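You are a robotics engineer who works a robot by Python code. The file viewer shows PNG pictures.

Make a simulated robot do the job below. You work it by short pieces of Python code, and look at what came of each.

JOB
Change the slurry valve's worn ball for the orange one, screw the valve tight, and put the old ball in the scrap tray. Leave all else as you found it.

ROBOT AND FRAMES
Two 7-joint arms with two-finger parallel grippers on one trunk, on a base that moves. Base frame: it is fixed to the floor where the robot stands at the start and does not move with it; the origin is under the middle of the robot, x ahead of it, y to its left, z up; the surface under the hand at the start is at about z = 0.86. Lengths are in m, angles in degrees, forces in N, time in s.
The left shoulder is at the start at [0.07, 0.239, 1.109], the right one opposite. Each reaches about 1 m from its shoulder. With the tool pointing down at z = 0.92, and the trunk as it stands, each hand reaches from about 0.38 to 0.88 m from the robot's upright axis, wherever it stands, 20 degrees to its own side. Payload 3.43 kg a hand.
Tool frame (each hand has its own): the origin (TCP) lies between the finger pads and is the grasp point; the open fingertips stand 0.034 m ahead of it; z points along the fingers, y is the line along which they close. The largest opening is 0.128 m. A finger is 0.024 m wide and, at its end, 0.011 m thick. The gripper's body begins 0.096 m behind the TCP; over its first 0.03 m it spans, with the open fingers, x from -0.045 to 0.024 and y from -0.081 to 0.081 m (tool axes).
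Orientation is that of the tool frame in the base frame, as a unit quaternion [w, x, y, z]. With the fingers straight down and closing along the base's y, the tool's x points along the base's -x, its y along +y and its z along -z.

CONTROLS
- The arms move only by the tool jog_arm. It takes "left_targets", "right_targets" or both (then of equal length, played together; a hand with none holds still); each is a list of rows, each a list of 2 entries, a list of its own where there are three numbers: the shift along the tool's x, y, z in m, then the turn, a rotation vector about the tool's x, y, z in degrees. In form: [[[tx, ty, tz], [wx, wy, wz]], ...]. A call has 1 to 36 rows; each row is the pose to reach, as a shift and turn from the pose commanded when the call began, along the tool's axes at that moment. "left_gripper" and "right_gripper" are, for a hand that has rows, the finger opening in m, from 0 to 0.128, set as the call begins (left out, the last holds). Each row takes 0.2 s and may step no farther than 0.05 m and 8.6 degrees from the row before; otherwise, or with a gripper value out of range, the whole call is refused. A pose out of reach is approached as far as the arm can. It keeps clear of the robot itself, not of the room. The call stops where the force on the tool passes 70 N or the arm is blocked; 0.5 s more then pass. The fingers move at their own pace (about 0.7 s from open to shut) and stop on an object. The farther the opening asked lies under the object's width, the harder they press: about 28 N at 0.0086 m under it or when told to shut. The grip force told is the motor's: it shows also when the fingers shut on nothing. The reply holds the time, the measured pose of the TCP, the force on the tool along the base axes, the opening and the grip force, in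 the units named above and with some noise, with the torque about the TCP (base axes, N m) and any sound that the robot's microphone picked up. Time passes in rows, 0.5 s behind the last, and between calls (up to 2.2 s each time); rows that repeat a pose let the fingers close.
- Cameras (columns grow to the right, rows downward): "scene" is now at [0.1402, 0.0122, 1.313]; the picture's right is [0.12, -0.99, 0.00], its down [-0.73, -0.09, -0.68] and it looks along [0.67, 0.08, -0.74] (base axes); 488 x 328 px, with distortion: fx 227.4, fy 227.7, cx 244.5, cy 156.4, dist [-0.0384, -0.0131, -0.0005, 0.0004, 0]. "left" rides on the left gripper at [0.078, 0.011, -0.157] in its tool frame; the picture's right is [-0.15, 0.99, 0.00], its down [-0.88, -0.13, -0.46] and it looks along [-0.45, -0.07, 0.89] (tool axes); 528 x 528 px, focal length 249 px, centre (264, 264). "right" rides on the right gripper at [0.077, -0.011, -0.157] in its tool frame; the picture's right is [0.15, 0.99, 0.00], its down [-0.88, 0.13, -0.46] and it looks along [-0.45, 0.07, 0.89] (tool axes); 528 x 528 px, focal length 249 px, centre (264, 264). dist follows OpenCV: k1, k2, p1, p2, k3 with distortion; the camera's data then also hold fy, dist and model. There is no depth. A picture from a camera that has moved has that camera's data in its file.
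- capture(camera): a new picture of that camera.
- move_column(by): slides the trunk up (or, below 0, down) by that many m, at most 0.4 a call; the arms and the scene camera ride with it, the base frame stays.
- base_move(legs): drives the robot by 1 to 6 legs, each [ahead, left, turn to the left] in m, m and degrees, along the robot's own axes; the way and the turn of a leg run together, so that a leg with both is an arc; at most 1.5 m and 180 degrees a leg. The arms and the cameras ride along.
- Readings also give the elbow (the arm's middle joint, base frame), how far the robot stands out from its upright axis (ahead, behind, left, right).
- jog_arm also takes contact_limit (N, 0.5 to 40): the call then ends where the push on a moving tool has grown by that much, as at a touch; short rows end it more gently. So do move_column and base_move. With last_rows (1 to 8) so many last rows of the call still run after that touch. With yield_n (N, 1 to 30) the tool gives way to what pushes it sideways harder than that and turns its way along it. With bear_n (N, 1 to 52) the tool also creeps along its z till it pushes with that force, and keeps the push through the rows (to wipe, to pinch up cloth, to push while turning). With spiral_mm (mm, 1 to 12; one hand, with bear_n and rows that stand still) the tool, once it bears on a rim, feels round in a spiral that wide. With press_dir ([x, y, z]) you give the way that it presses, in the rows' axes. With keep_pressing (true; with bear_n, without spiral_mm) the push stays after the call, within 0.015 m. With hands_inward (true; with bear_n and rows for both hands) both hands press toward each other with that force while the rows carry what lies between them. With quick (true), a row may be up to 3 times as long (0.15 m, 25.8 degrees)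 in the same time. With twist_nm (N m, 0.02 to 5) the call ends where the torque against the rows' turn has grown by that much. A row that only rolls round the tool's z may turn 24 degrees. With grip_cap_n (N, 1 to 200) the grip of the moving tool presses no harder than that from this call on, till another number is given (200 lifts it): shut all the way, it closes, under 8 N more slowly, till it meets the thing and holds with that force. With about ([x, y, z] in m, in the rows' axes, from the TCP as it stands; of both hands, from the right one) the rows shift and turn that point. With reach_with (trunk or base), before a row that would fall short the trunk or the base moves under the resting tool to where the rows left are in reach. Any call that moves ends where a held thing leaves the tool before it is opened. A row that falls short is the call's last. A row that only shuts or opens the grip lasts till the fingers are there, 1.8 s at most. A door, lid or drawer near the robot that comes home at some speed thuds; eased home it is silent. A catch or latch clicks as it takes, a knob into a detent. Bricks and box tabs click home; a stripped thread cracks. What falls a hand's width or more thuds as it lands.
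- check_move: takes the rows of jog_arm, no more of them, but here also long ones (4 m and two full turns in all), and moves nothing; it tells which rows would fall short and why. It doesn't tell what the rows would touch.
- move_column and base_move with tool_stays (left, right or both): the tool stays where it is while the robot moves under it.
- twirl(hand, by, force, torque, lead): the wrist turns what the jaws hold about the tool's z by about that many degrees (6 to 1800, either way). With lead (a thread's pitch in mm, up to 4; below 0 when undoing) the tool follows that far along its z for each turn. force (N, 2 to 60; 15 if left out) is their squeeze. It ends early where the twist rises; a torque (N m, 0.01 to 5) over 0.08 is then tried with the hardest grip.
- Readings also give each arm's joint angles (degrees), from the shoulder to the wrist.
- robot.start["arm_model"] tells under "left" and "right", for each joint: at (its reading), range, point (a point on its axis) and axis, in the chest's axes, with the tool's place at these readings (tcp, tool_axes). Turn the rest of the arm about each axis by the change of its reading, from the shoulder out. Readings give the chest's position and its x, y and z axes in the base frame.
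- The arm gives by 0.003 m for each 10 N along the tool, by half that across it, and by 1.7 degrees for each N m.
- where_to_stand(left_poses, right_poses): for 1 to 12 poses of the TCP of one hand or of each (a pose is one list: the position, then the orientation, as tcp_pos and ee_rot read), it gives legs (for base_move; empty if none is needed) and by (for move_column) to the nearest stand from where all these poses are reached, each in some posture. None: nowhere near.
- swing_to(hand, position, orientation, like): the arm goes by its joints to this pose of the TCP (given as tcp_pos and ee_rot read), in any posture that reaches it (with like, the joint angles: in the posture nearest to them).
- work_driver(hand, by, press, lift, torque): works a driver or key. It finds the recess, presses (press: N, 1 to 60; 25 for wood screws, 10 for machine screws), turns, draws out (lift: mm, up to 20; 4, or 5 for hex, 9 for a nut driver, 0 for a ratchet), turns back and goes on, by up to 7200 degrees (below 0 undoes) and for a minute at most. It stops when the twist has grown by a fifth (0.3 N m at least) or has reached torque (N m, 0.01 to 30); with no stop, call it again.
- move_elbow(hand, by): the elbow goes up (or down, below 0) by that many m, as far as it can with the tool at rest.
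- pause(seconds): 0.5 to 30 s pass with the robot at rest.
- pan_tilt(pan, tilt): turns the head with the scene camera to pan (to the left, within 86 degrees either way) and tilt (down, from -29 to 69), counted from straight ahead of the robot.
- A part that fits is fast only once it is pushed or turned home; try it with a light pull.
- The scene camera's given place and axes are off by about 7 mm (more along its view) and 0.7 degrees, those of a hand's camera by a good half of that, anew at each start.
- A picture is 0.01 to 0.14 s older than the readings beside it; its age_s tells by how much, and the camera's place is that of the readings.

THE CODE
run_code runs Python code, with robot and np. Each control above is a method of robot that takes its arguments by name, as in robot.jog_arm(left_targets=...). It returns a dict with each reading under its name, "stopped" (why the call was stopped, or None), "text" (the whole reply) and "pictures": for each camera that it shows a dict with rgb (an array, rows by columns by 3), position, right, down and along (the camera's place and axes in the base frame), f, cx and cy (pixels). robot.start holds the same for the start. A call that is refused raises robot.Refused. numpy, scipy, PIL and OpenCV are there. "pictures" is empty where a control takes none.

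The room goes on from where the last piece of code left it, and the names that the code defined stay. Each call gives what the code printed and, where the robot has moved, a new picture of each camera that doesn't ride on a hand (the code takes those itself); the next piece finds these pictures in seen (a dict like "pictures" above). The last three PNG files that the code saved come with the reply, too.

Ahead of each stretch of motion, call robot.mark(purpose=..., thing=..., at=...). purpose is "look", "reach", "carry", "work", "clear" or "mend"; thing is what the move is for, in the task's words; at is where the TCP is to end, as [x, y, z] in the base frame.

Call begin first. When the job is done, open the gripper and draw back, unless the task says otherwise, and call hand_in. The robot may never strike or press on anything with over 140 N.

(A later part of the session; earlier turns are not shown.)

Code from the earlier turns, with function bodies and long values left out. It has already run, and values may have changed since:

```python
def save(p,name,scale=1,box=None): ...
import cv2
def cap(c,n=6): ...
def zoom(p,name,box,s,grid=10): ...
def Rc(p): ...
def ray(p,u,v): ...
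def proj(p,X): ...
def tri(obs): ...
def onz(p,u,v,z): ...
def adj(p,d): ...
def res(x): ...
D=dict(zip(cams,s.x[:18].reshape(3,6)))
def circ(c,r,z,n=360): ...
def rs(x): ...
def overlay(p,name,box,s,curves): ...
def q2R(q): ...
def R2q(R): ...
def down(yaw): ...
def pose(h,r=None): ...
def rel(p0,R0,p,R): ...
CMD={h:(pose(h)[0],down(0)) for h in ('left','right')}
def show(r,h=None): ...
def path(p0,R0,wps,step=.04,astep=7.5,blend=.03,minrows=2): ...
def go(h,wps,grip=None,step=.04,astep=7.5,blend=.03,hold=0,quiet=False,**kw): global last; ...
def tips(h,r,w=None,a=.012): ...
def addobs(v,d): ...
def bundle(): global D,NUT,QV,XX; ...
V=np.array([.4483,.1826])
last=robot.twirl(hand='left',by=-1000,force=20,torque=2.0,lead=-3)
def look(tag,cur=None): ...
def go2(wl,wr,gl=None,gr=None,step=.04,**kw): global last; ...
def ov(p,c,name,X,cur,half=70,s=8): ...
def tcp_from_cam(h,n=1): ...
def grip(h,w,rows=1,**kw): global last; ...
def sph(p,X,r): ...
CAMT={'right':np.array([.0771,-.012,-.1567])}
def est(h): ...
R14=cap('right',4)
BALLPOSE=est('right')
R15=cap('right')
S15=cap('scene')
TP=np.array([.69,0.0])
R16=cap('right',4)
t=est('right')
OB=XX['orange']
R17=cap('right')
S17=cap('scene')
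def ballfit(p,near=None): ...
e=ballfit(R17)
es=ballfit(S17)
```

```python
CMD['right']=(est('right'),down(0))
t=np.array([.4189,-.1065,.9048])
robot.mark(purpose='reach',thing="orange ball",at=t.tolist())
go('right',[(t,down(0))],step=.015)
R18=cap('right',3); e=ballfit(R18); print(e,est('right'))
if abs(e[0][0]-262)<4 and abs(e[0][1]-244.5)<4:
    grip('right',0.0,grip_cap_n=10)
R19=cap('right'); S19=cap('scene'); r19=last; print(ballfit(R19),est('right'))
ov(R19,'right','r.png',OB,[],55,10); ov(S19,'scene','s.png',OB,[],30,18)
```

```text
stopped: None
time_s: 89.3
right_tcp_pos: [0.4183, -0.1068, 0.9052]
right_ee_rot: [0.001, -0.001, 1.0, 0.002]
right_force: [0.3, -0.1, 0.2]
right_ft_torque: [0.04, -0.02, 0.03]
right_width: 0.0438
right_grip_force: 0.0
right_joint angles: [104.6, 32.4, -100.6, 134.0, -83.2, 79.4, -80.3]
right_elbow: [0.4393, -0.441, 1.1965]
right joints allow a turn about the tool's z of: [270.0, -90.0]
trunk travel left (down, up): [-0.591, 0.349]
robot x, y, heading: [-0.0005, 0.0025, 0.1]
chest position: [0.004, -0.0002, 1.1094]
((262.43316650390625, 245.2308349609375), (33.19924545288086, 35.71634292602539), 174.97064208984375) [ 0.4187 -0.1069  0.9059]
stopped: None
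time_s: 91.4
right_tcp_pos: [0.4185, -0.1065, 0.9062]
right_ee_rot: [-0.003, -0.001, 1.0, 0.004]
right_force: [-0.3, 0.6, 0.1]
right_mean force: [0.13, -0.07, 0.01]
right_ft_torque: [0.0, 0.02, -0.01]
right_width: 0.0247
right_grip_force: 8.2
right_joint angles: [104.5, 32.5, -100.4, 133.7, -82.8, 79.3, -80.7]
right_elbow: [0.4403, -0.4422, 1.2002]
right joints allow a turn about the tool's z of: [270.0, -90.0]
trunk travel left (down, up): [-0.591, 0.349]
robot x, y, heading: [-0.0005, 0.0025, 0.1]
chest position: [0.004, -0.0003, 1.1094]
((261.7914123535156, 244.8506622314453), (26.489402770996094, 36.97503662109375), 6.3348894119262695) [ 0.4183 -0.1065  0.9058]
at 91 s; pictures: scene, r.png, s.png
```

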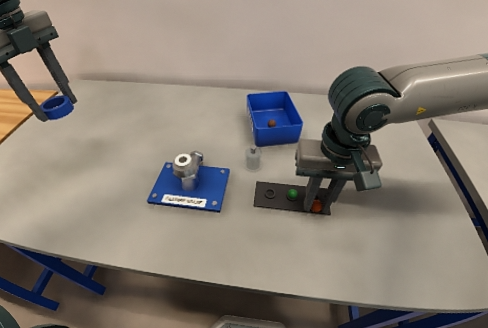

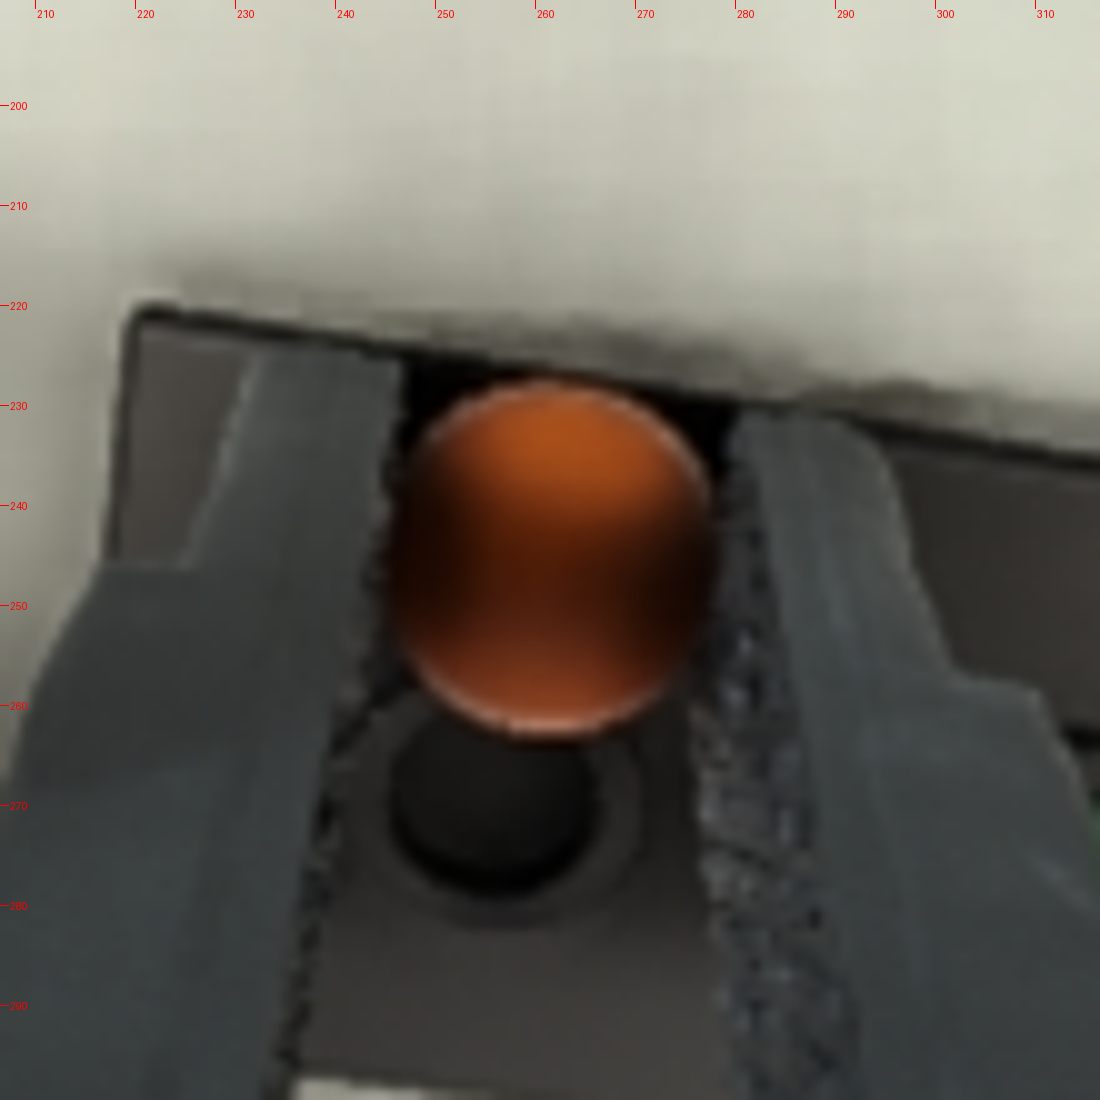

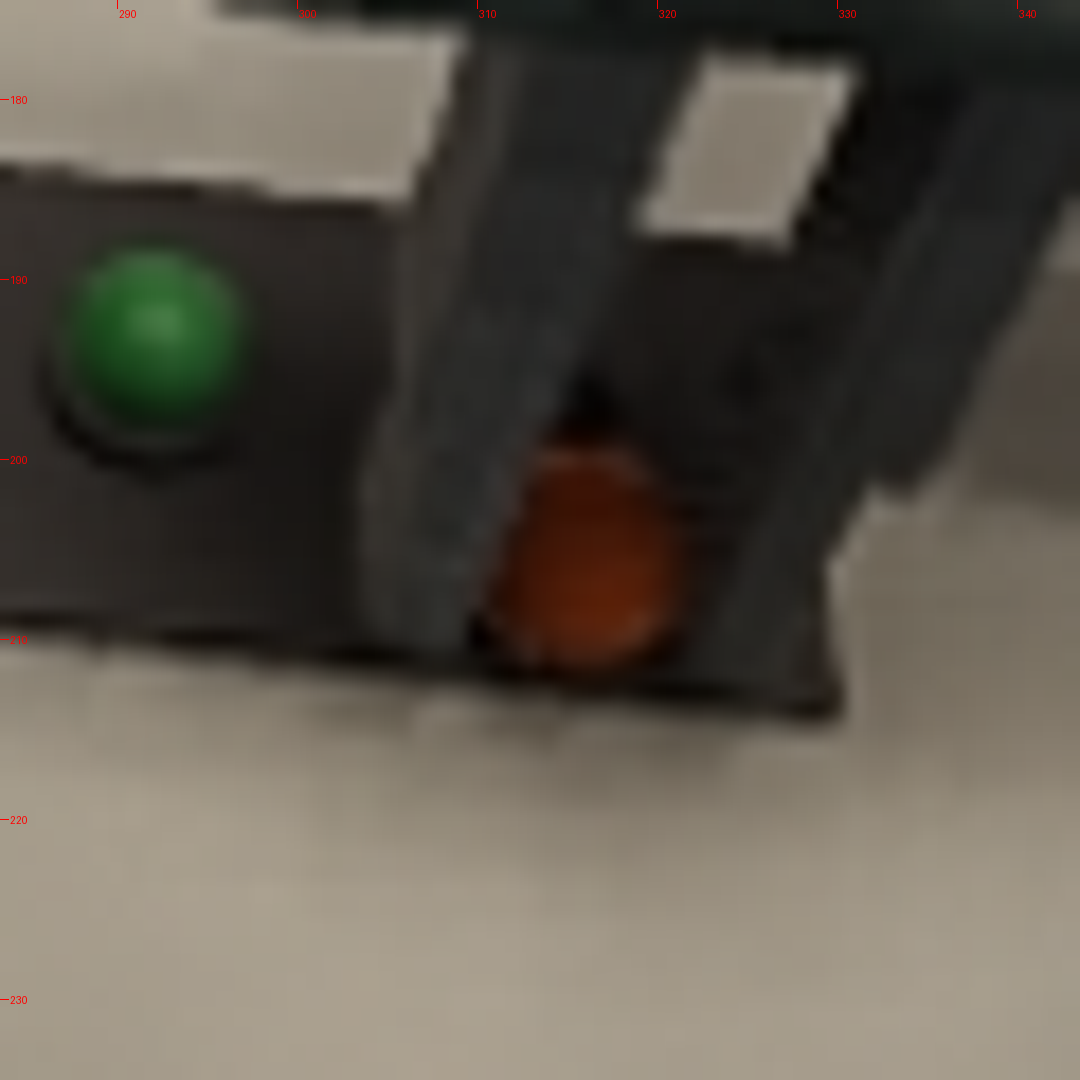

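```python
CMD['right']=(est('right'),pose('right')[1])
BP=np.array([.4492,.1831])
robot.mark(purpose='carry',thing="orange ball",at=[*BP,.994])
go('right',[([.4185,-.1065,.99],down(0)),([*BP,1.055],down(15)),([*BP,1.006],down(15))],blend=.05,step=.035)
R20=cap('right'); S20=cap('scene'); r20=last; print(ballfit(R20),est('right'))
cur=[circ(BP,.0245,.950),circ(BP,.0165,.956)]
ov(R14,'right','r0.png',[*V,.965],cur,55,10);ov(R20,'right','r.png',[*V,.965],cur,55,10); ov(S20,'scene','s.png',[*V,.97],[],30,18)
```

```text
stopped: None
time_s: 94.8
right_tcp_pos: [0.4462, 0.1837, 1.0037]
right_ee_rot: [0.001, -0.131, 0.991, -0.002]
right_force: [-0.6, 0.5, 0.1]
right_ft_torque: [-0.02, 0.01, 0.02]
right_width: 0.0247
right_grip_force: 7.9
right_joint angles: [110.9, -6.8, -91.4, 93.3, -69.8, 85.2, -96.1]
right_elbow: [0.4655, -0.1574, 1.261]
right joints allow a turn about the tool's z of: [210.0, -80.0]
trunk travel left (down, up): [-0.591, 0.349]
robot x, y, heading: [-0.0005, 0.0025, 0.1]
chest position: [0.0033, 0.0023, 1.1104]
((261.68463134765625, 244.5354766845703), (31.643659591674805, 32.96725845336914), 1.1579341888427734) [0.4464 0.1833 1.0044]
at 95 s; pictures: scene, r0.png, r.png, s.png
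```

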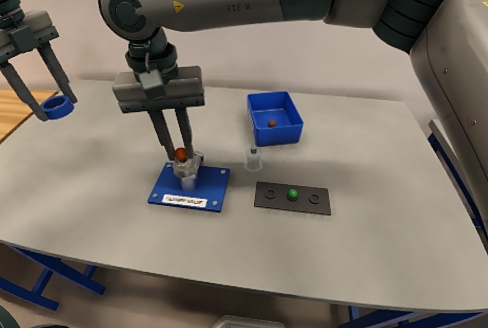

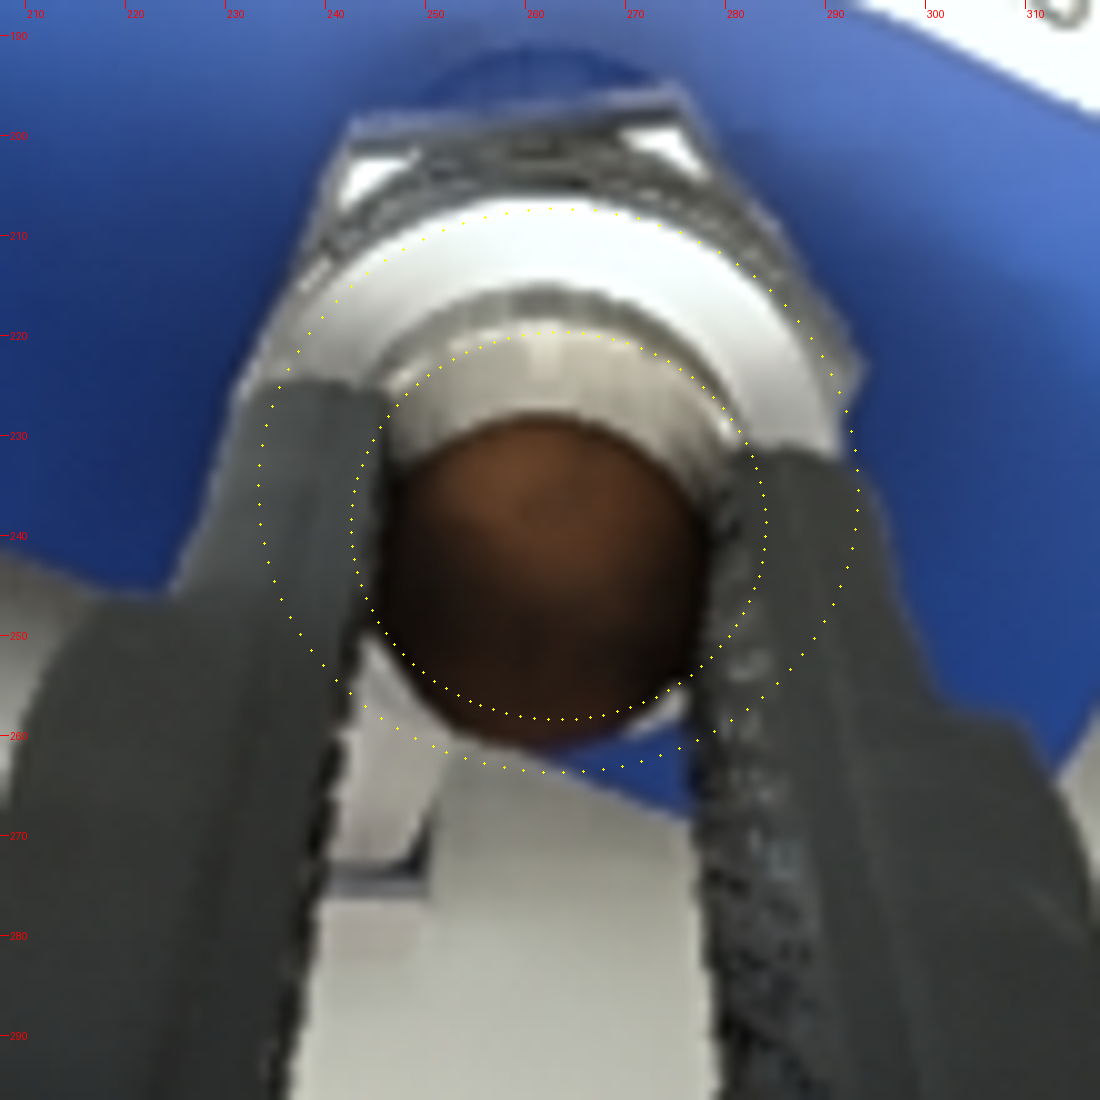

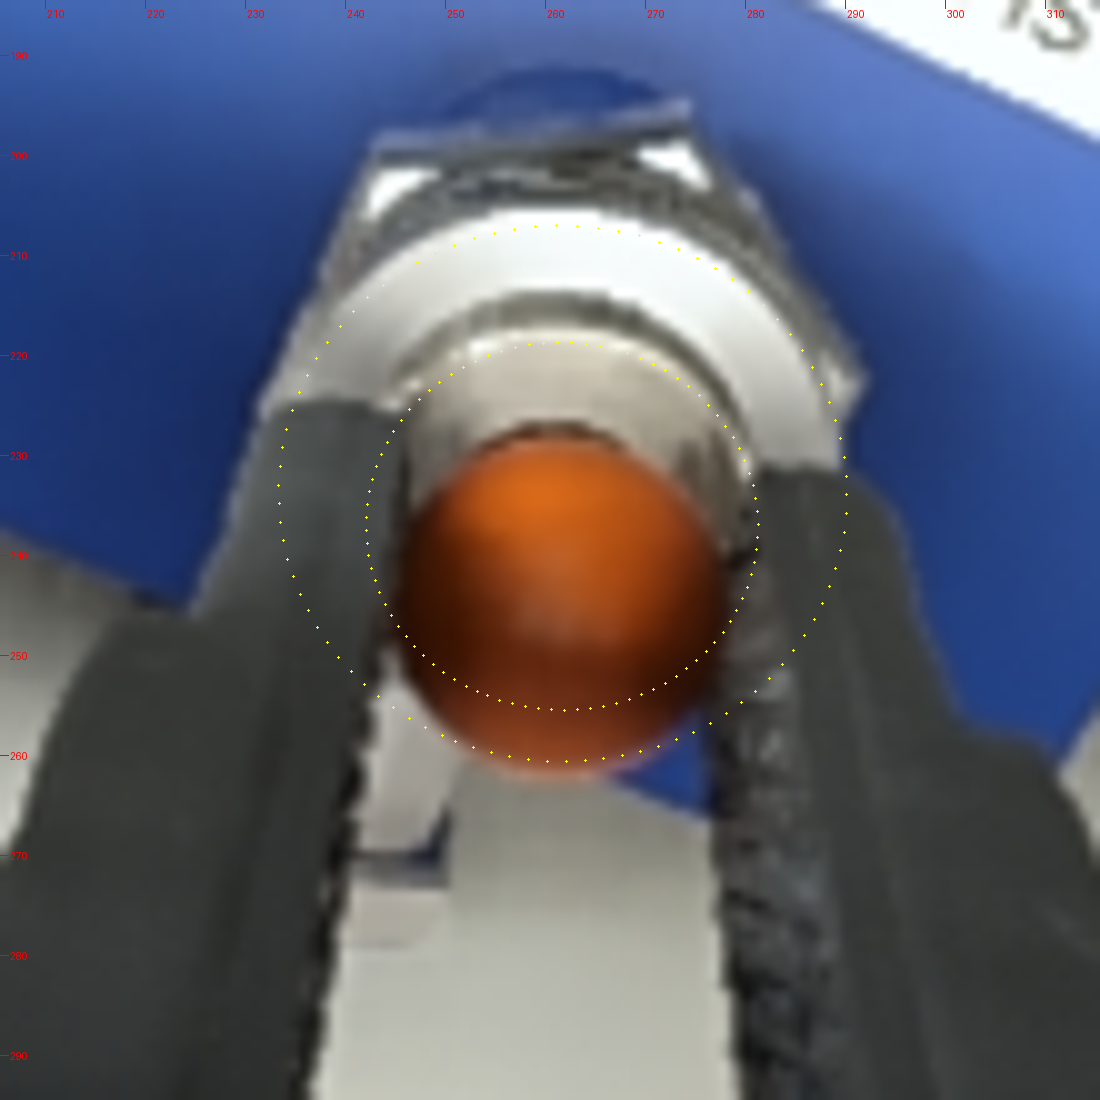

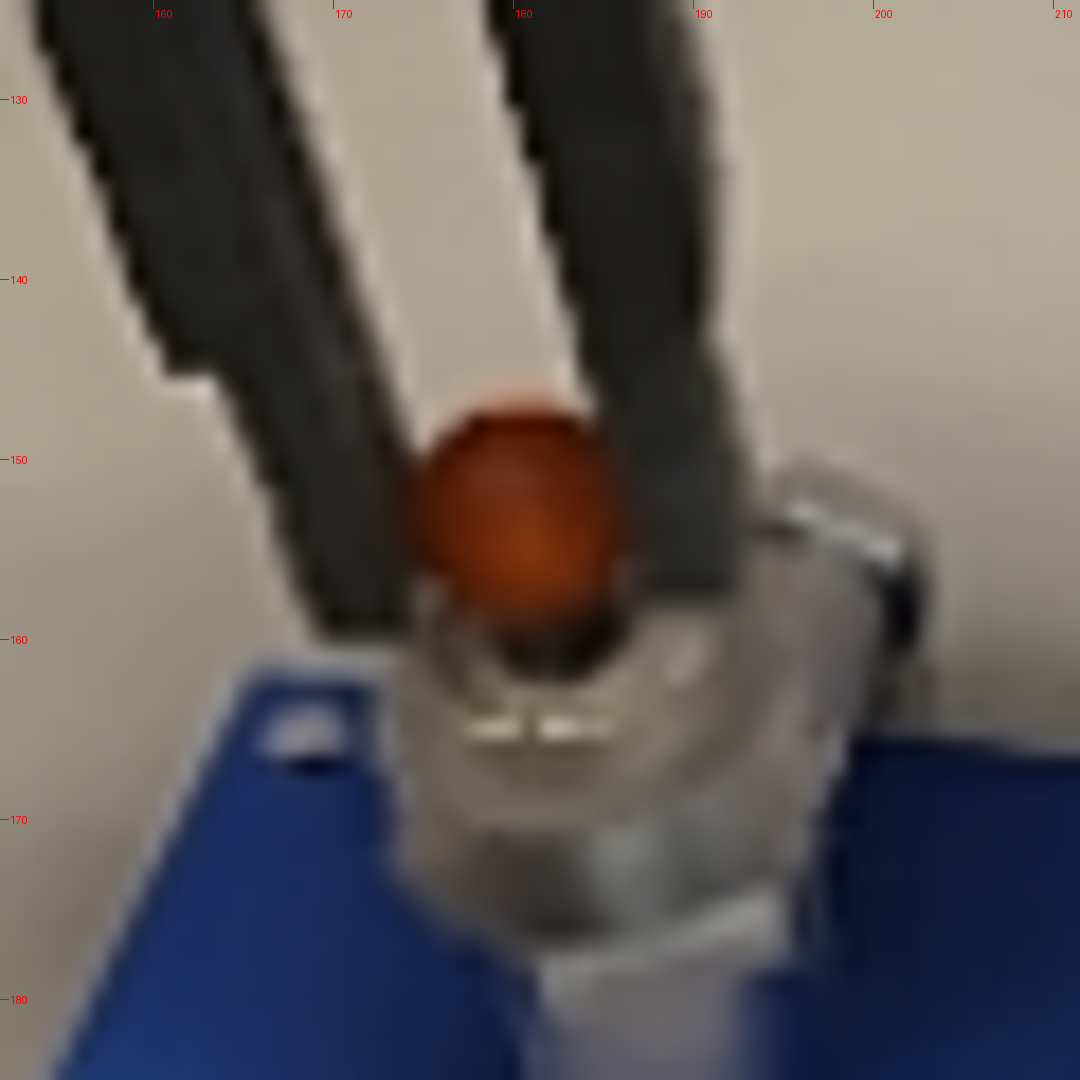

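```python
CMD['right']=(est('right'),down(15))
go('right',[([.4485,.1831,.998],down(15)),([.4485,.1831,.990],down(15))],step=.002,contact_limit=2)
R21=cap('right'); S21=cap('scene'); print(ballfit(R21),est('right'))
ov(R21,'right','r.png',[*V,.965],[],55,10); ov(S21,'scene','s.png',[*V,.96],[],30,18)
```

```text
stopped: stopped in row 9 (right hand): the force on the tool changed by as much as was asked; the commanded pose now lies on the row's line, as far along as the tool got
time_s: 97.0
right_tcp_pos: [0.4495, 0.1827, 0.9947]
right_ee_rot: [0.001, -0.13, 0.991, -0.002]
right_force: [0.3, -0.7, -0.7]
right_ft_torque: [0.0, 0.0, 0.04]
right_width: 0.0247
right_grip_force: 8.1
right_joint angles: [110.0, -6.8, -92.0, 93.4, -70.6, 84.7, -96.1]
right_elbow: [0.465, -0.1556, 1.2537]
right joints allow a turn about the tool's z of: [210.0, -80.0]
trunk travel left (down, up): [-0.59, 0.35]
robot x, y, heading: [-0.0005, 0.0025, 0.1]
chest position: [0.0034, 0.0023, 1.1104]
stopped in row 9 (right hand): the force on the tool changed by as much as was asked; the commanded pose now lies on the row's line, as far along as the tool got
((261.76629638671875, 244.91799926757812), (31.964033126831055, 32.26055145263672), 22.74626922607422) [0.4498 0.1825 0.9946]
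at 97 s; pictures: scene, r.png, s.png
```

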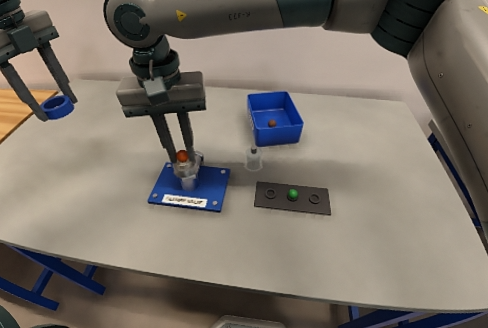

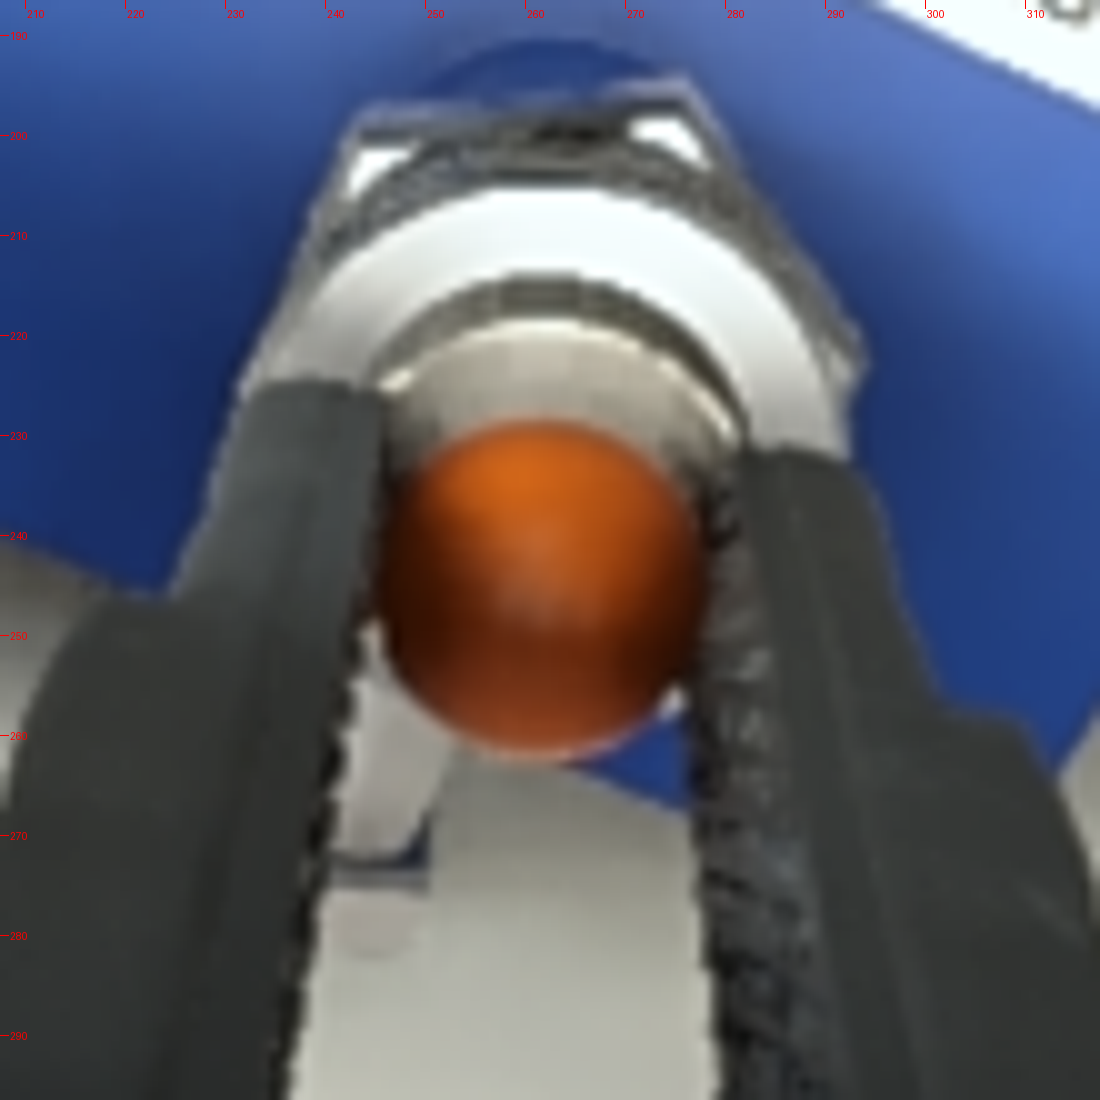

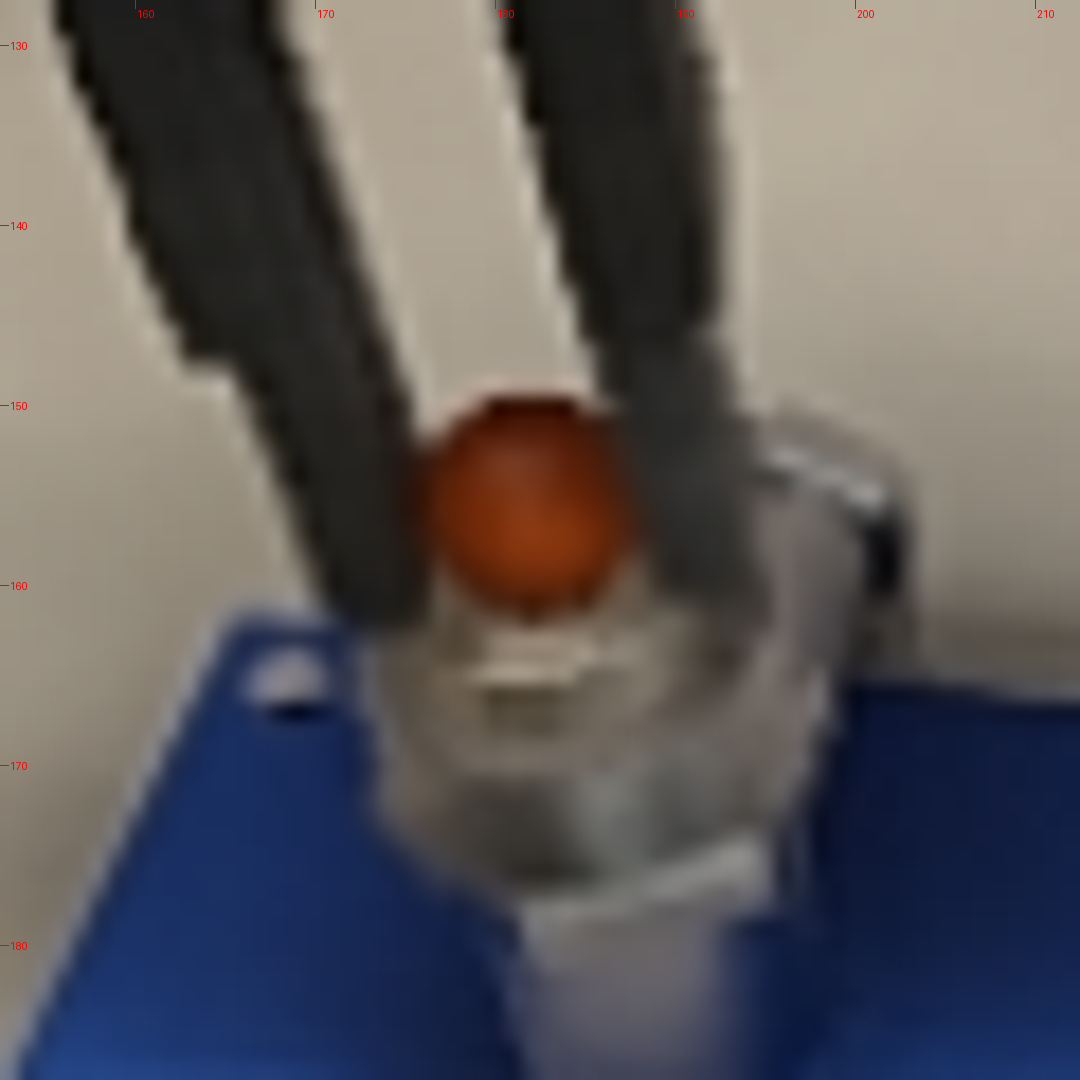

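```python
t=est('right')
robot.mark(purpose='clear',thing="orange ball",at=t.tolist())
grip('right',.058)
CMD['right']=((t+est('right'))/2,pose('right')[1])
DS=np.array([.534,.0403,.9097])
robot.mark(purpose='reach',thing="slurry valve's clear dome",at=DS.tolist())
go('right',[([*t[:2],1.055],down(15)),([*DS[:2],1.02],down(15)),([*DS[:2],.968],down(15))],blend=.04,step=.035)
R22=cap('right'); S22=cap('scene'); print(est('right'))
ov(R22,'right','r.png',[*DS[:2],.9],[circ(DS,.0075,.9245),circ(DS,.023,.862)],55,10); ov(S22,'scene','s.png',[*V,.96],[],30,18)
```

```text
stopped: None
time_s: 97.7
right_tcp_pos: [0.4487, 0.1818, 0.9942]
right_ee_rot: [0.0, -0.13, 0.991, -0.002]
right_force: [0.1, 0.1, -0.2]
right_mean force: [-0.17, 0.27, -0.09]
right_ft_torque: [0.02, 0.03, 0.04]
right_width: 0.0578
right_grip_force: 0.1
right_joint angles: [110.1, -6.7, -92.0, 93.5, -70.6, 84.7, -96.0]
right_elbow: [0.4641, -0.1567, 1.2534]
right joints allow a turn about the tool's z of: [210.0, -80.0]
trunk travel left (down, up): [-0.59, 0.35]
robot x, y, heading: [-0.0005, 0.0025, 0.1]
chest position: [0.0033, 0.0022, 1.1104]
stopped: None
time_s: 100.2
right_tcp_pos: [0.5334, 0.04, 0.9693]
right_ee_rot: [0.0, -0.13, 0.991, -0.002]
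right_force: [0.2, 0.3, -0.2]
right_ft_torque: [0.03, -0.02, -0.03]
right_width: 0.0578
right_grip_force: 0.0
right_joint angles: [105.3, 11.9, -94.3, 100.2, -75.7, 86.5, -107.8]
right_elbow: [0.4785, -0.2955, 1.22]
right joints allow a turn about the tool's z of: [320.0, -60.0]
trunk travel left (down, up): [-0.59, 0.35]
robot x, y, heading: [-0.0005, 0.0025, 0.1]
chest position: [0.0045, 0.0016, 1.1102]
[0.5339 0.04   0.9693]
at 100 s; pictures: scene, r.png, s.png
```

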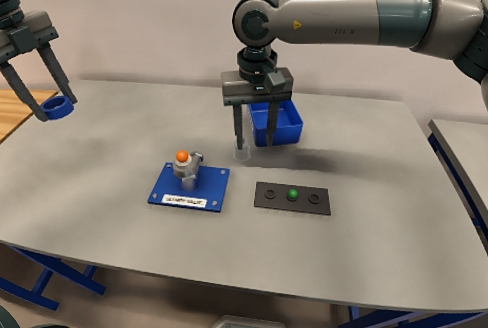

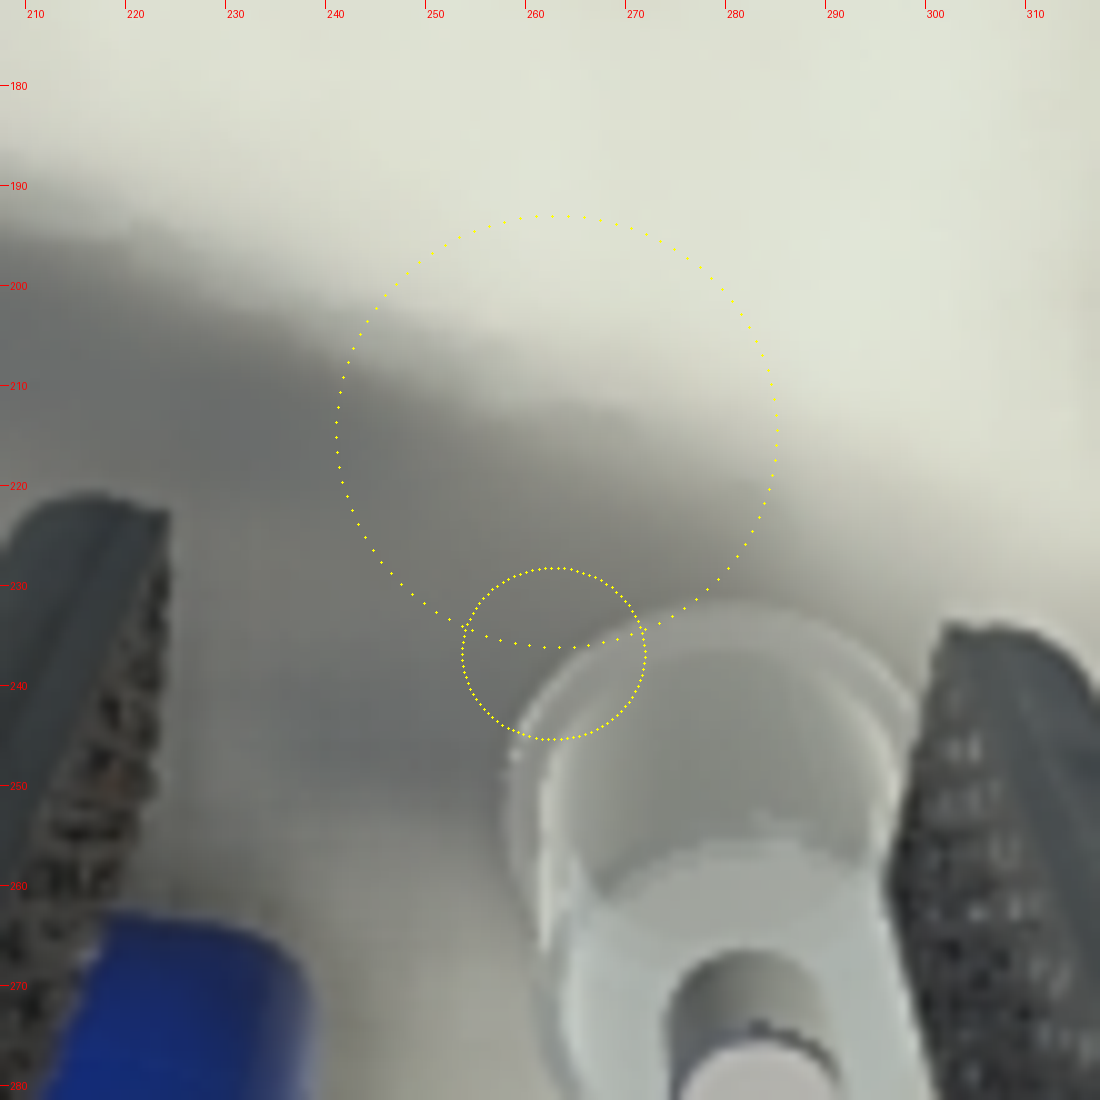

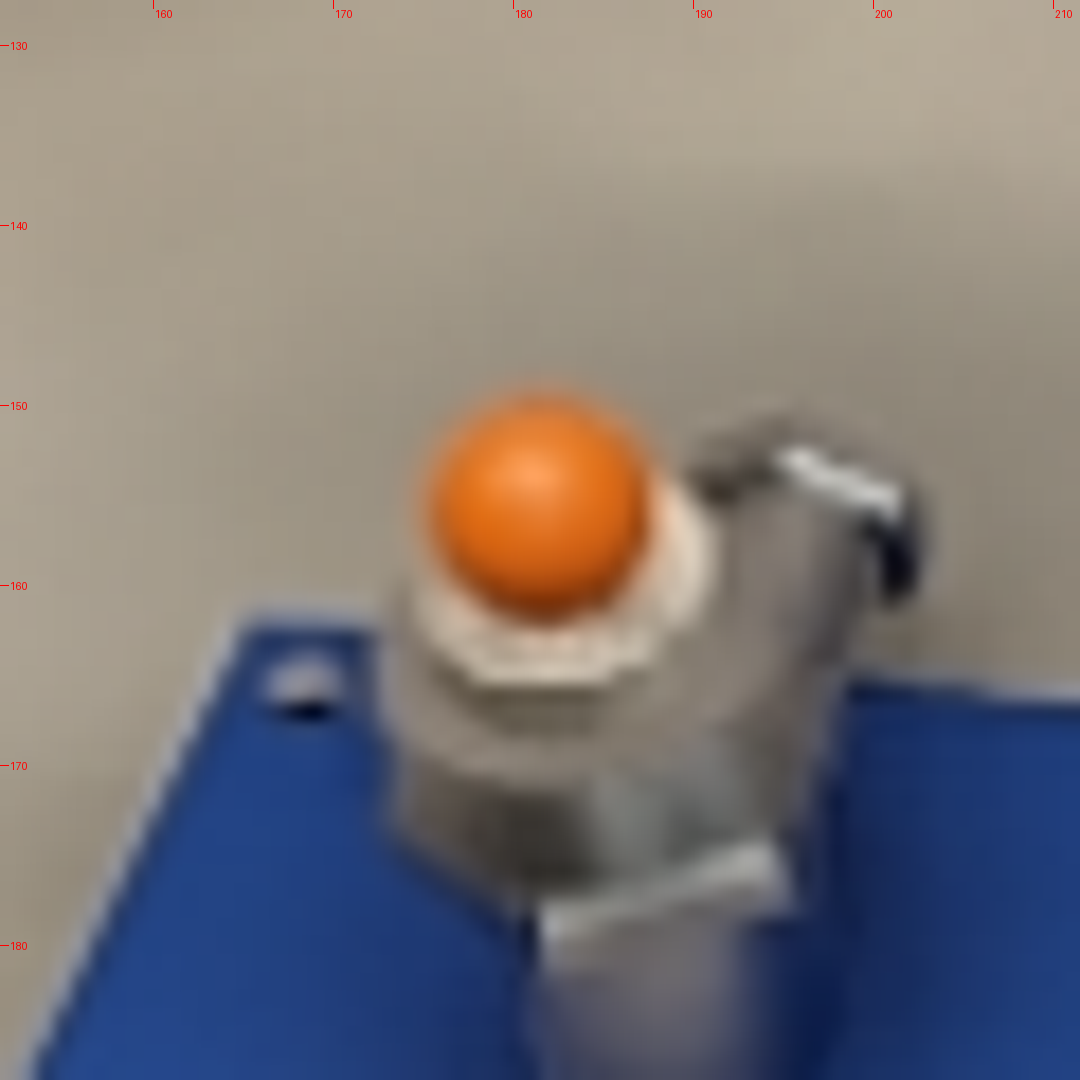

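```python
R23=cap('right'); S23=cap('scene')
q=adj(R23,D['right'])
a=onz(q,283.7,284,.9245); print(a, onz(q,280,252,.862))
cur=[circ(a,.0075,.9245),circ(a,.023,.862),circ(a,.02,.9045)]
ov(R23,'right','r.png',[*a[:2],.89],cur,85,7); ov(S23,'scene','s.png',[*a[:2],.89],cur,50,11); save(R23,'r0.png',2)
```

```text
[0.5679 0.0755 0.9245] [0.5648 0.0742 0.862 ]
at 100 s; pictures: r.png, s.png, r0.png
```

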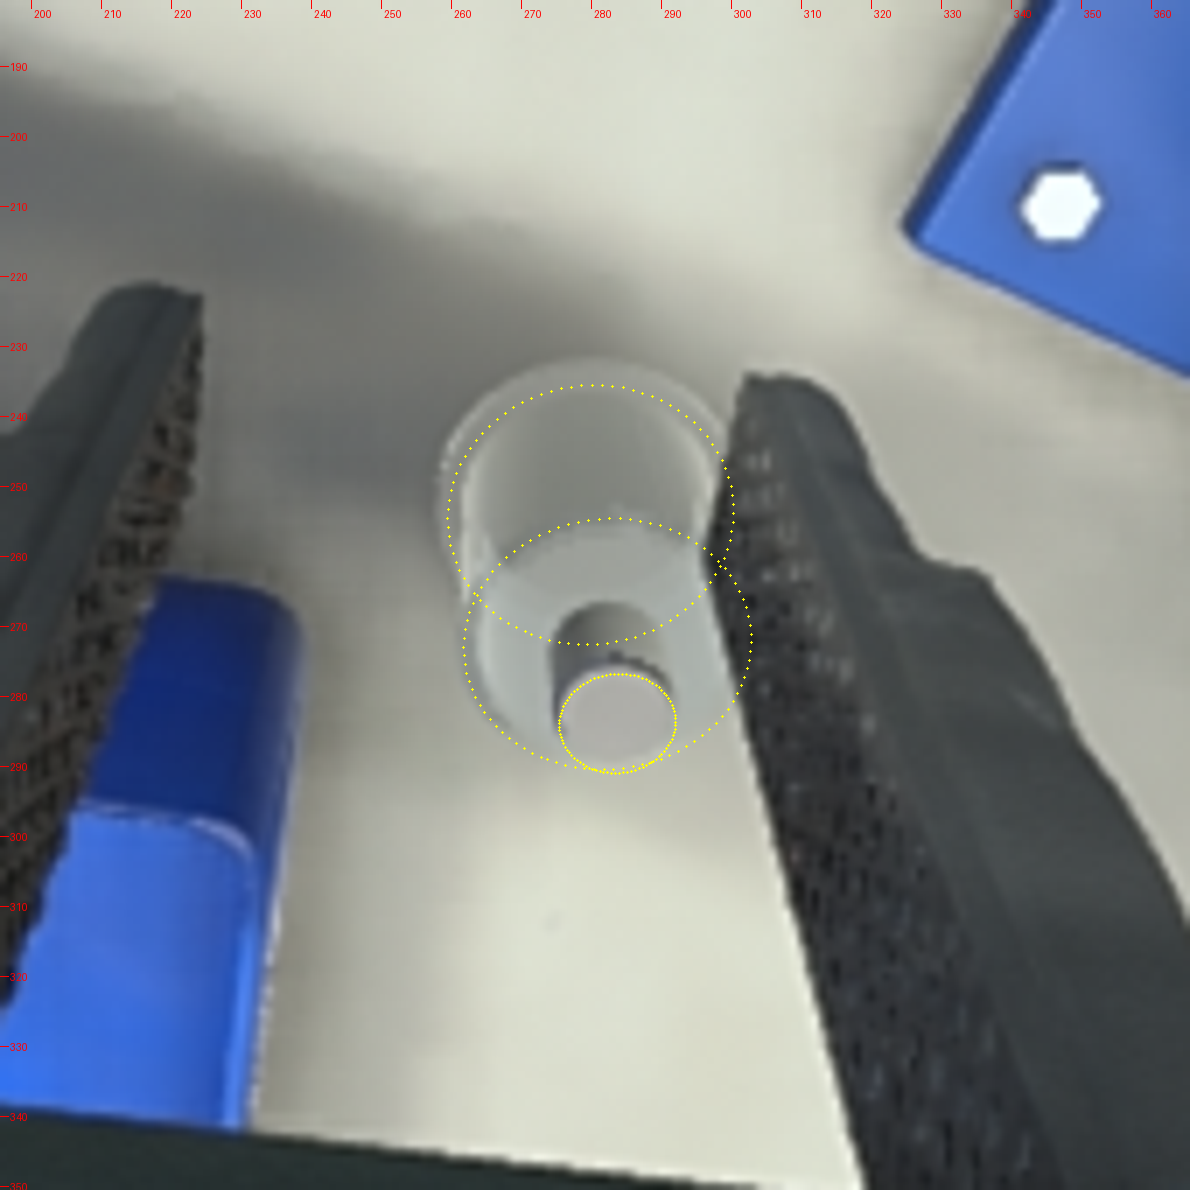

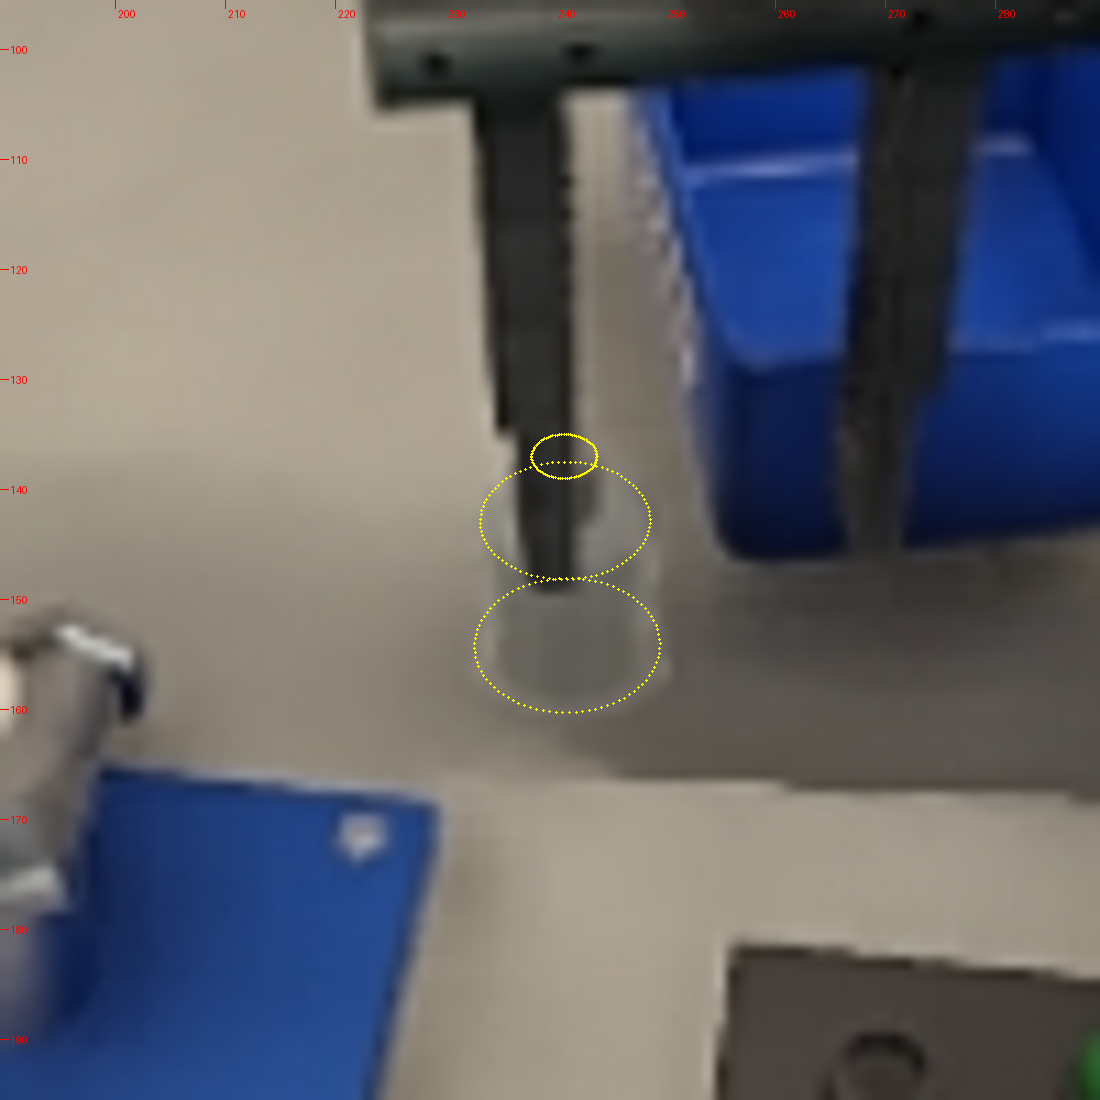

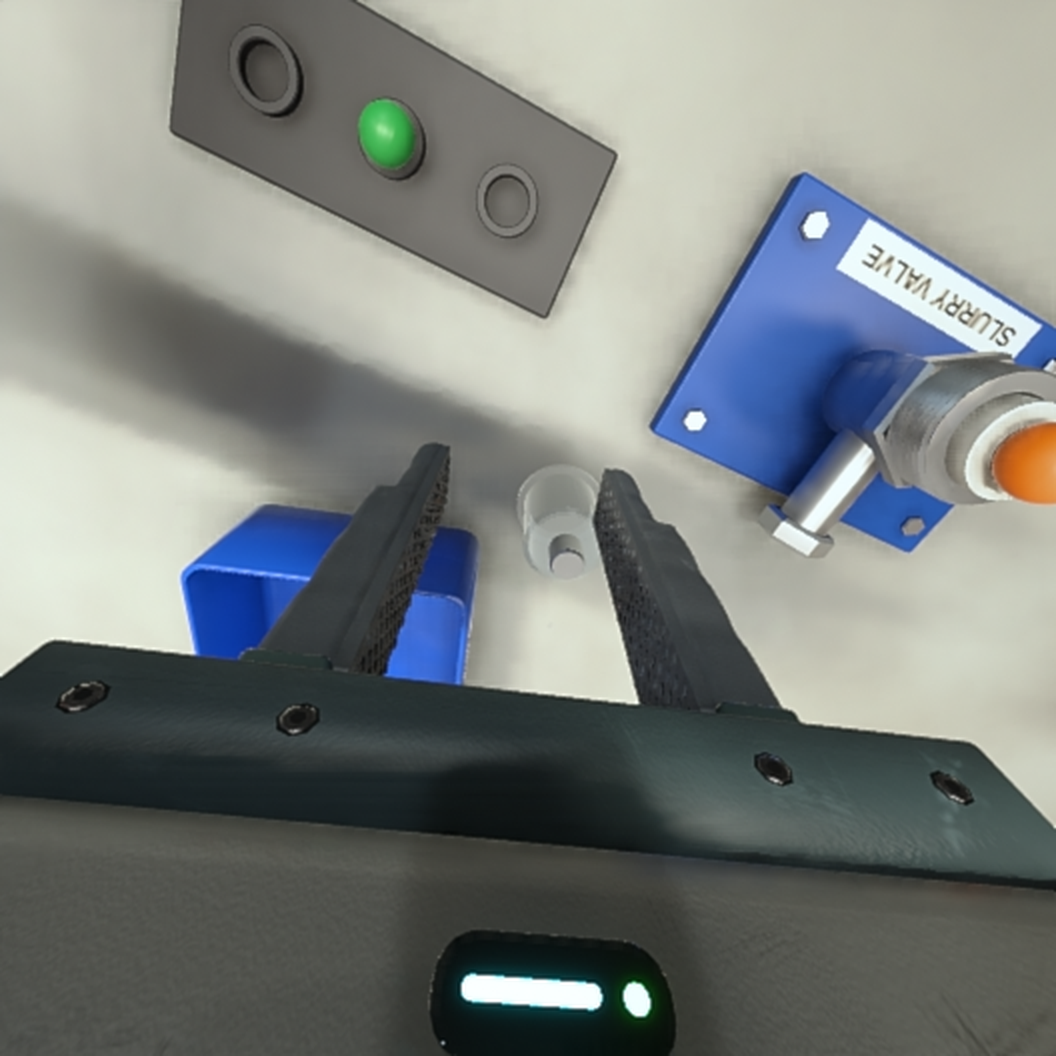

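```python
print('tray corner',onz(q,228,298,.93),onz(q,207,295.5,.93))
DN=np.array([.5672,.0752])
CMD['right']=(est('right'),down(15))
robot.mark(purpose='reach',thing="slurry valve's clear dome",at=[*DN,.91])
go('right',[([*DN,.969],down(-5)),([*DN,.955],down(-5))],grip=.062,step=.02,blend=.007)
R24=cap('right'); S24=cap('scene'); print(est('right'))
cur=[circ(DN,.0075,.9245),circ(DN,.024,.862),circ(DN,.02,.9045)]
ov(R24,'right','r.png',[*DN,.89],cur,70,8); ov(S24,'scene','s.png',[*DN,.89],cur,50,11)
```

```text
tray corner [0.5986 0.0339 0.93  ] [0.6036 0.0156 0.93  ]
stopped: None
time_s: 101.9
right_tcp_pos: [0.5668, 0.0765, 0.9541]
right_ee_rot: [0.003, 0.043, 0.999, -0.001]
right_force: [-0.1, -0.2, -0.2]
right_ft_torque: [0.0, 0.01, -0.01]
right_width: 0.0619
right_grip_force: 0.1
right_joint angles: [104.9, 6.5, -97.2, 90.6, -75.7, 84.4, -92.6]
right_elbow: [0.4844, -0.2548, 1.2159]
right joints allow a turn about the tool's z of: [300.0, -80.0]
trunk travel left (down, up): [-0.59, 0.35]
robot x, y, heading: [-0.0005, 0.0025, 0.1]
chest position: [0.0046, 0.0018, 1.11]
[0.5677 0.0761 0.9547]
at 102 s; pictures: scene, r.png, s.png
```

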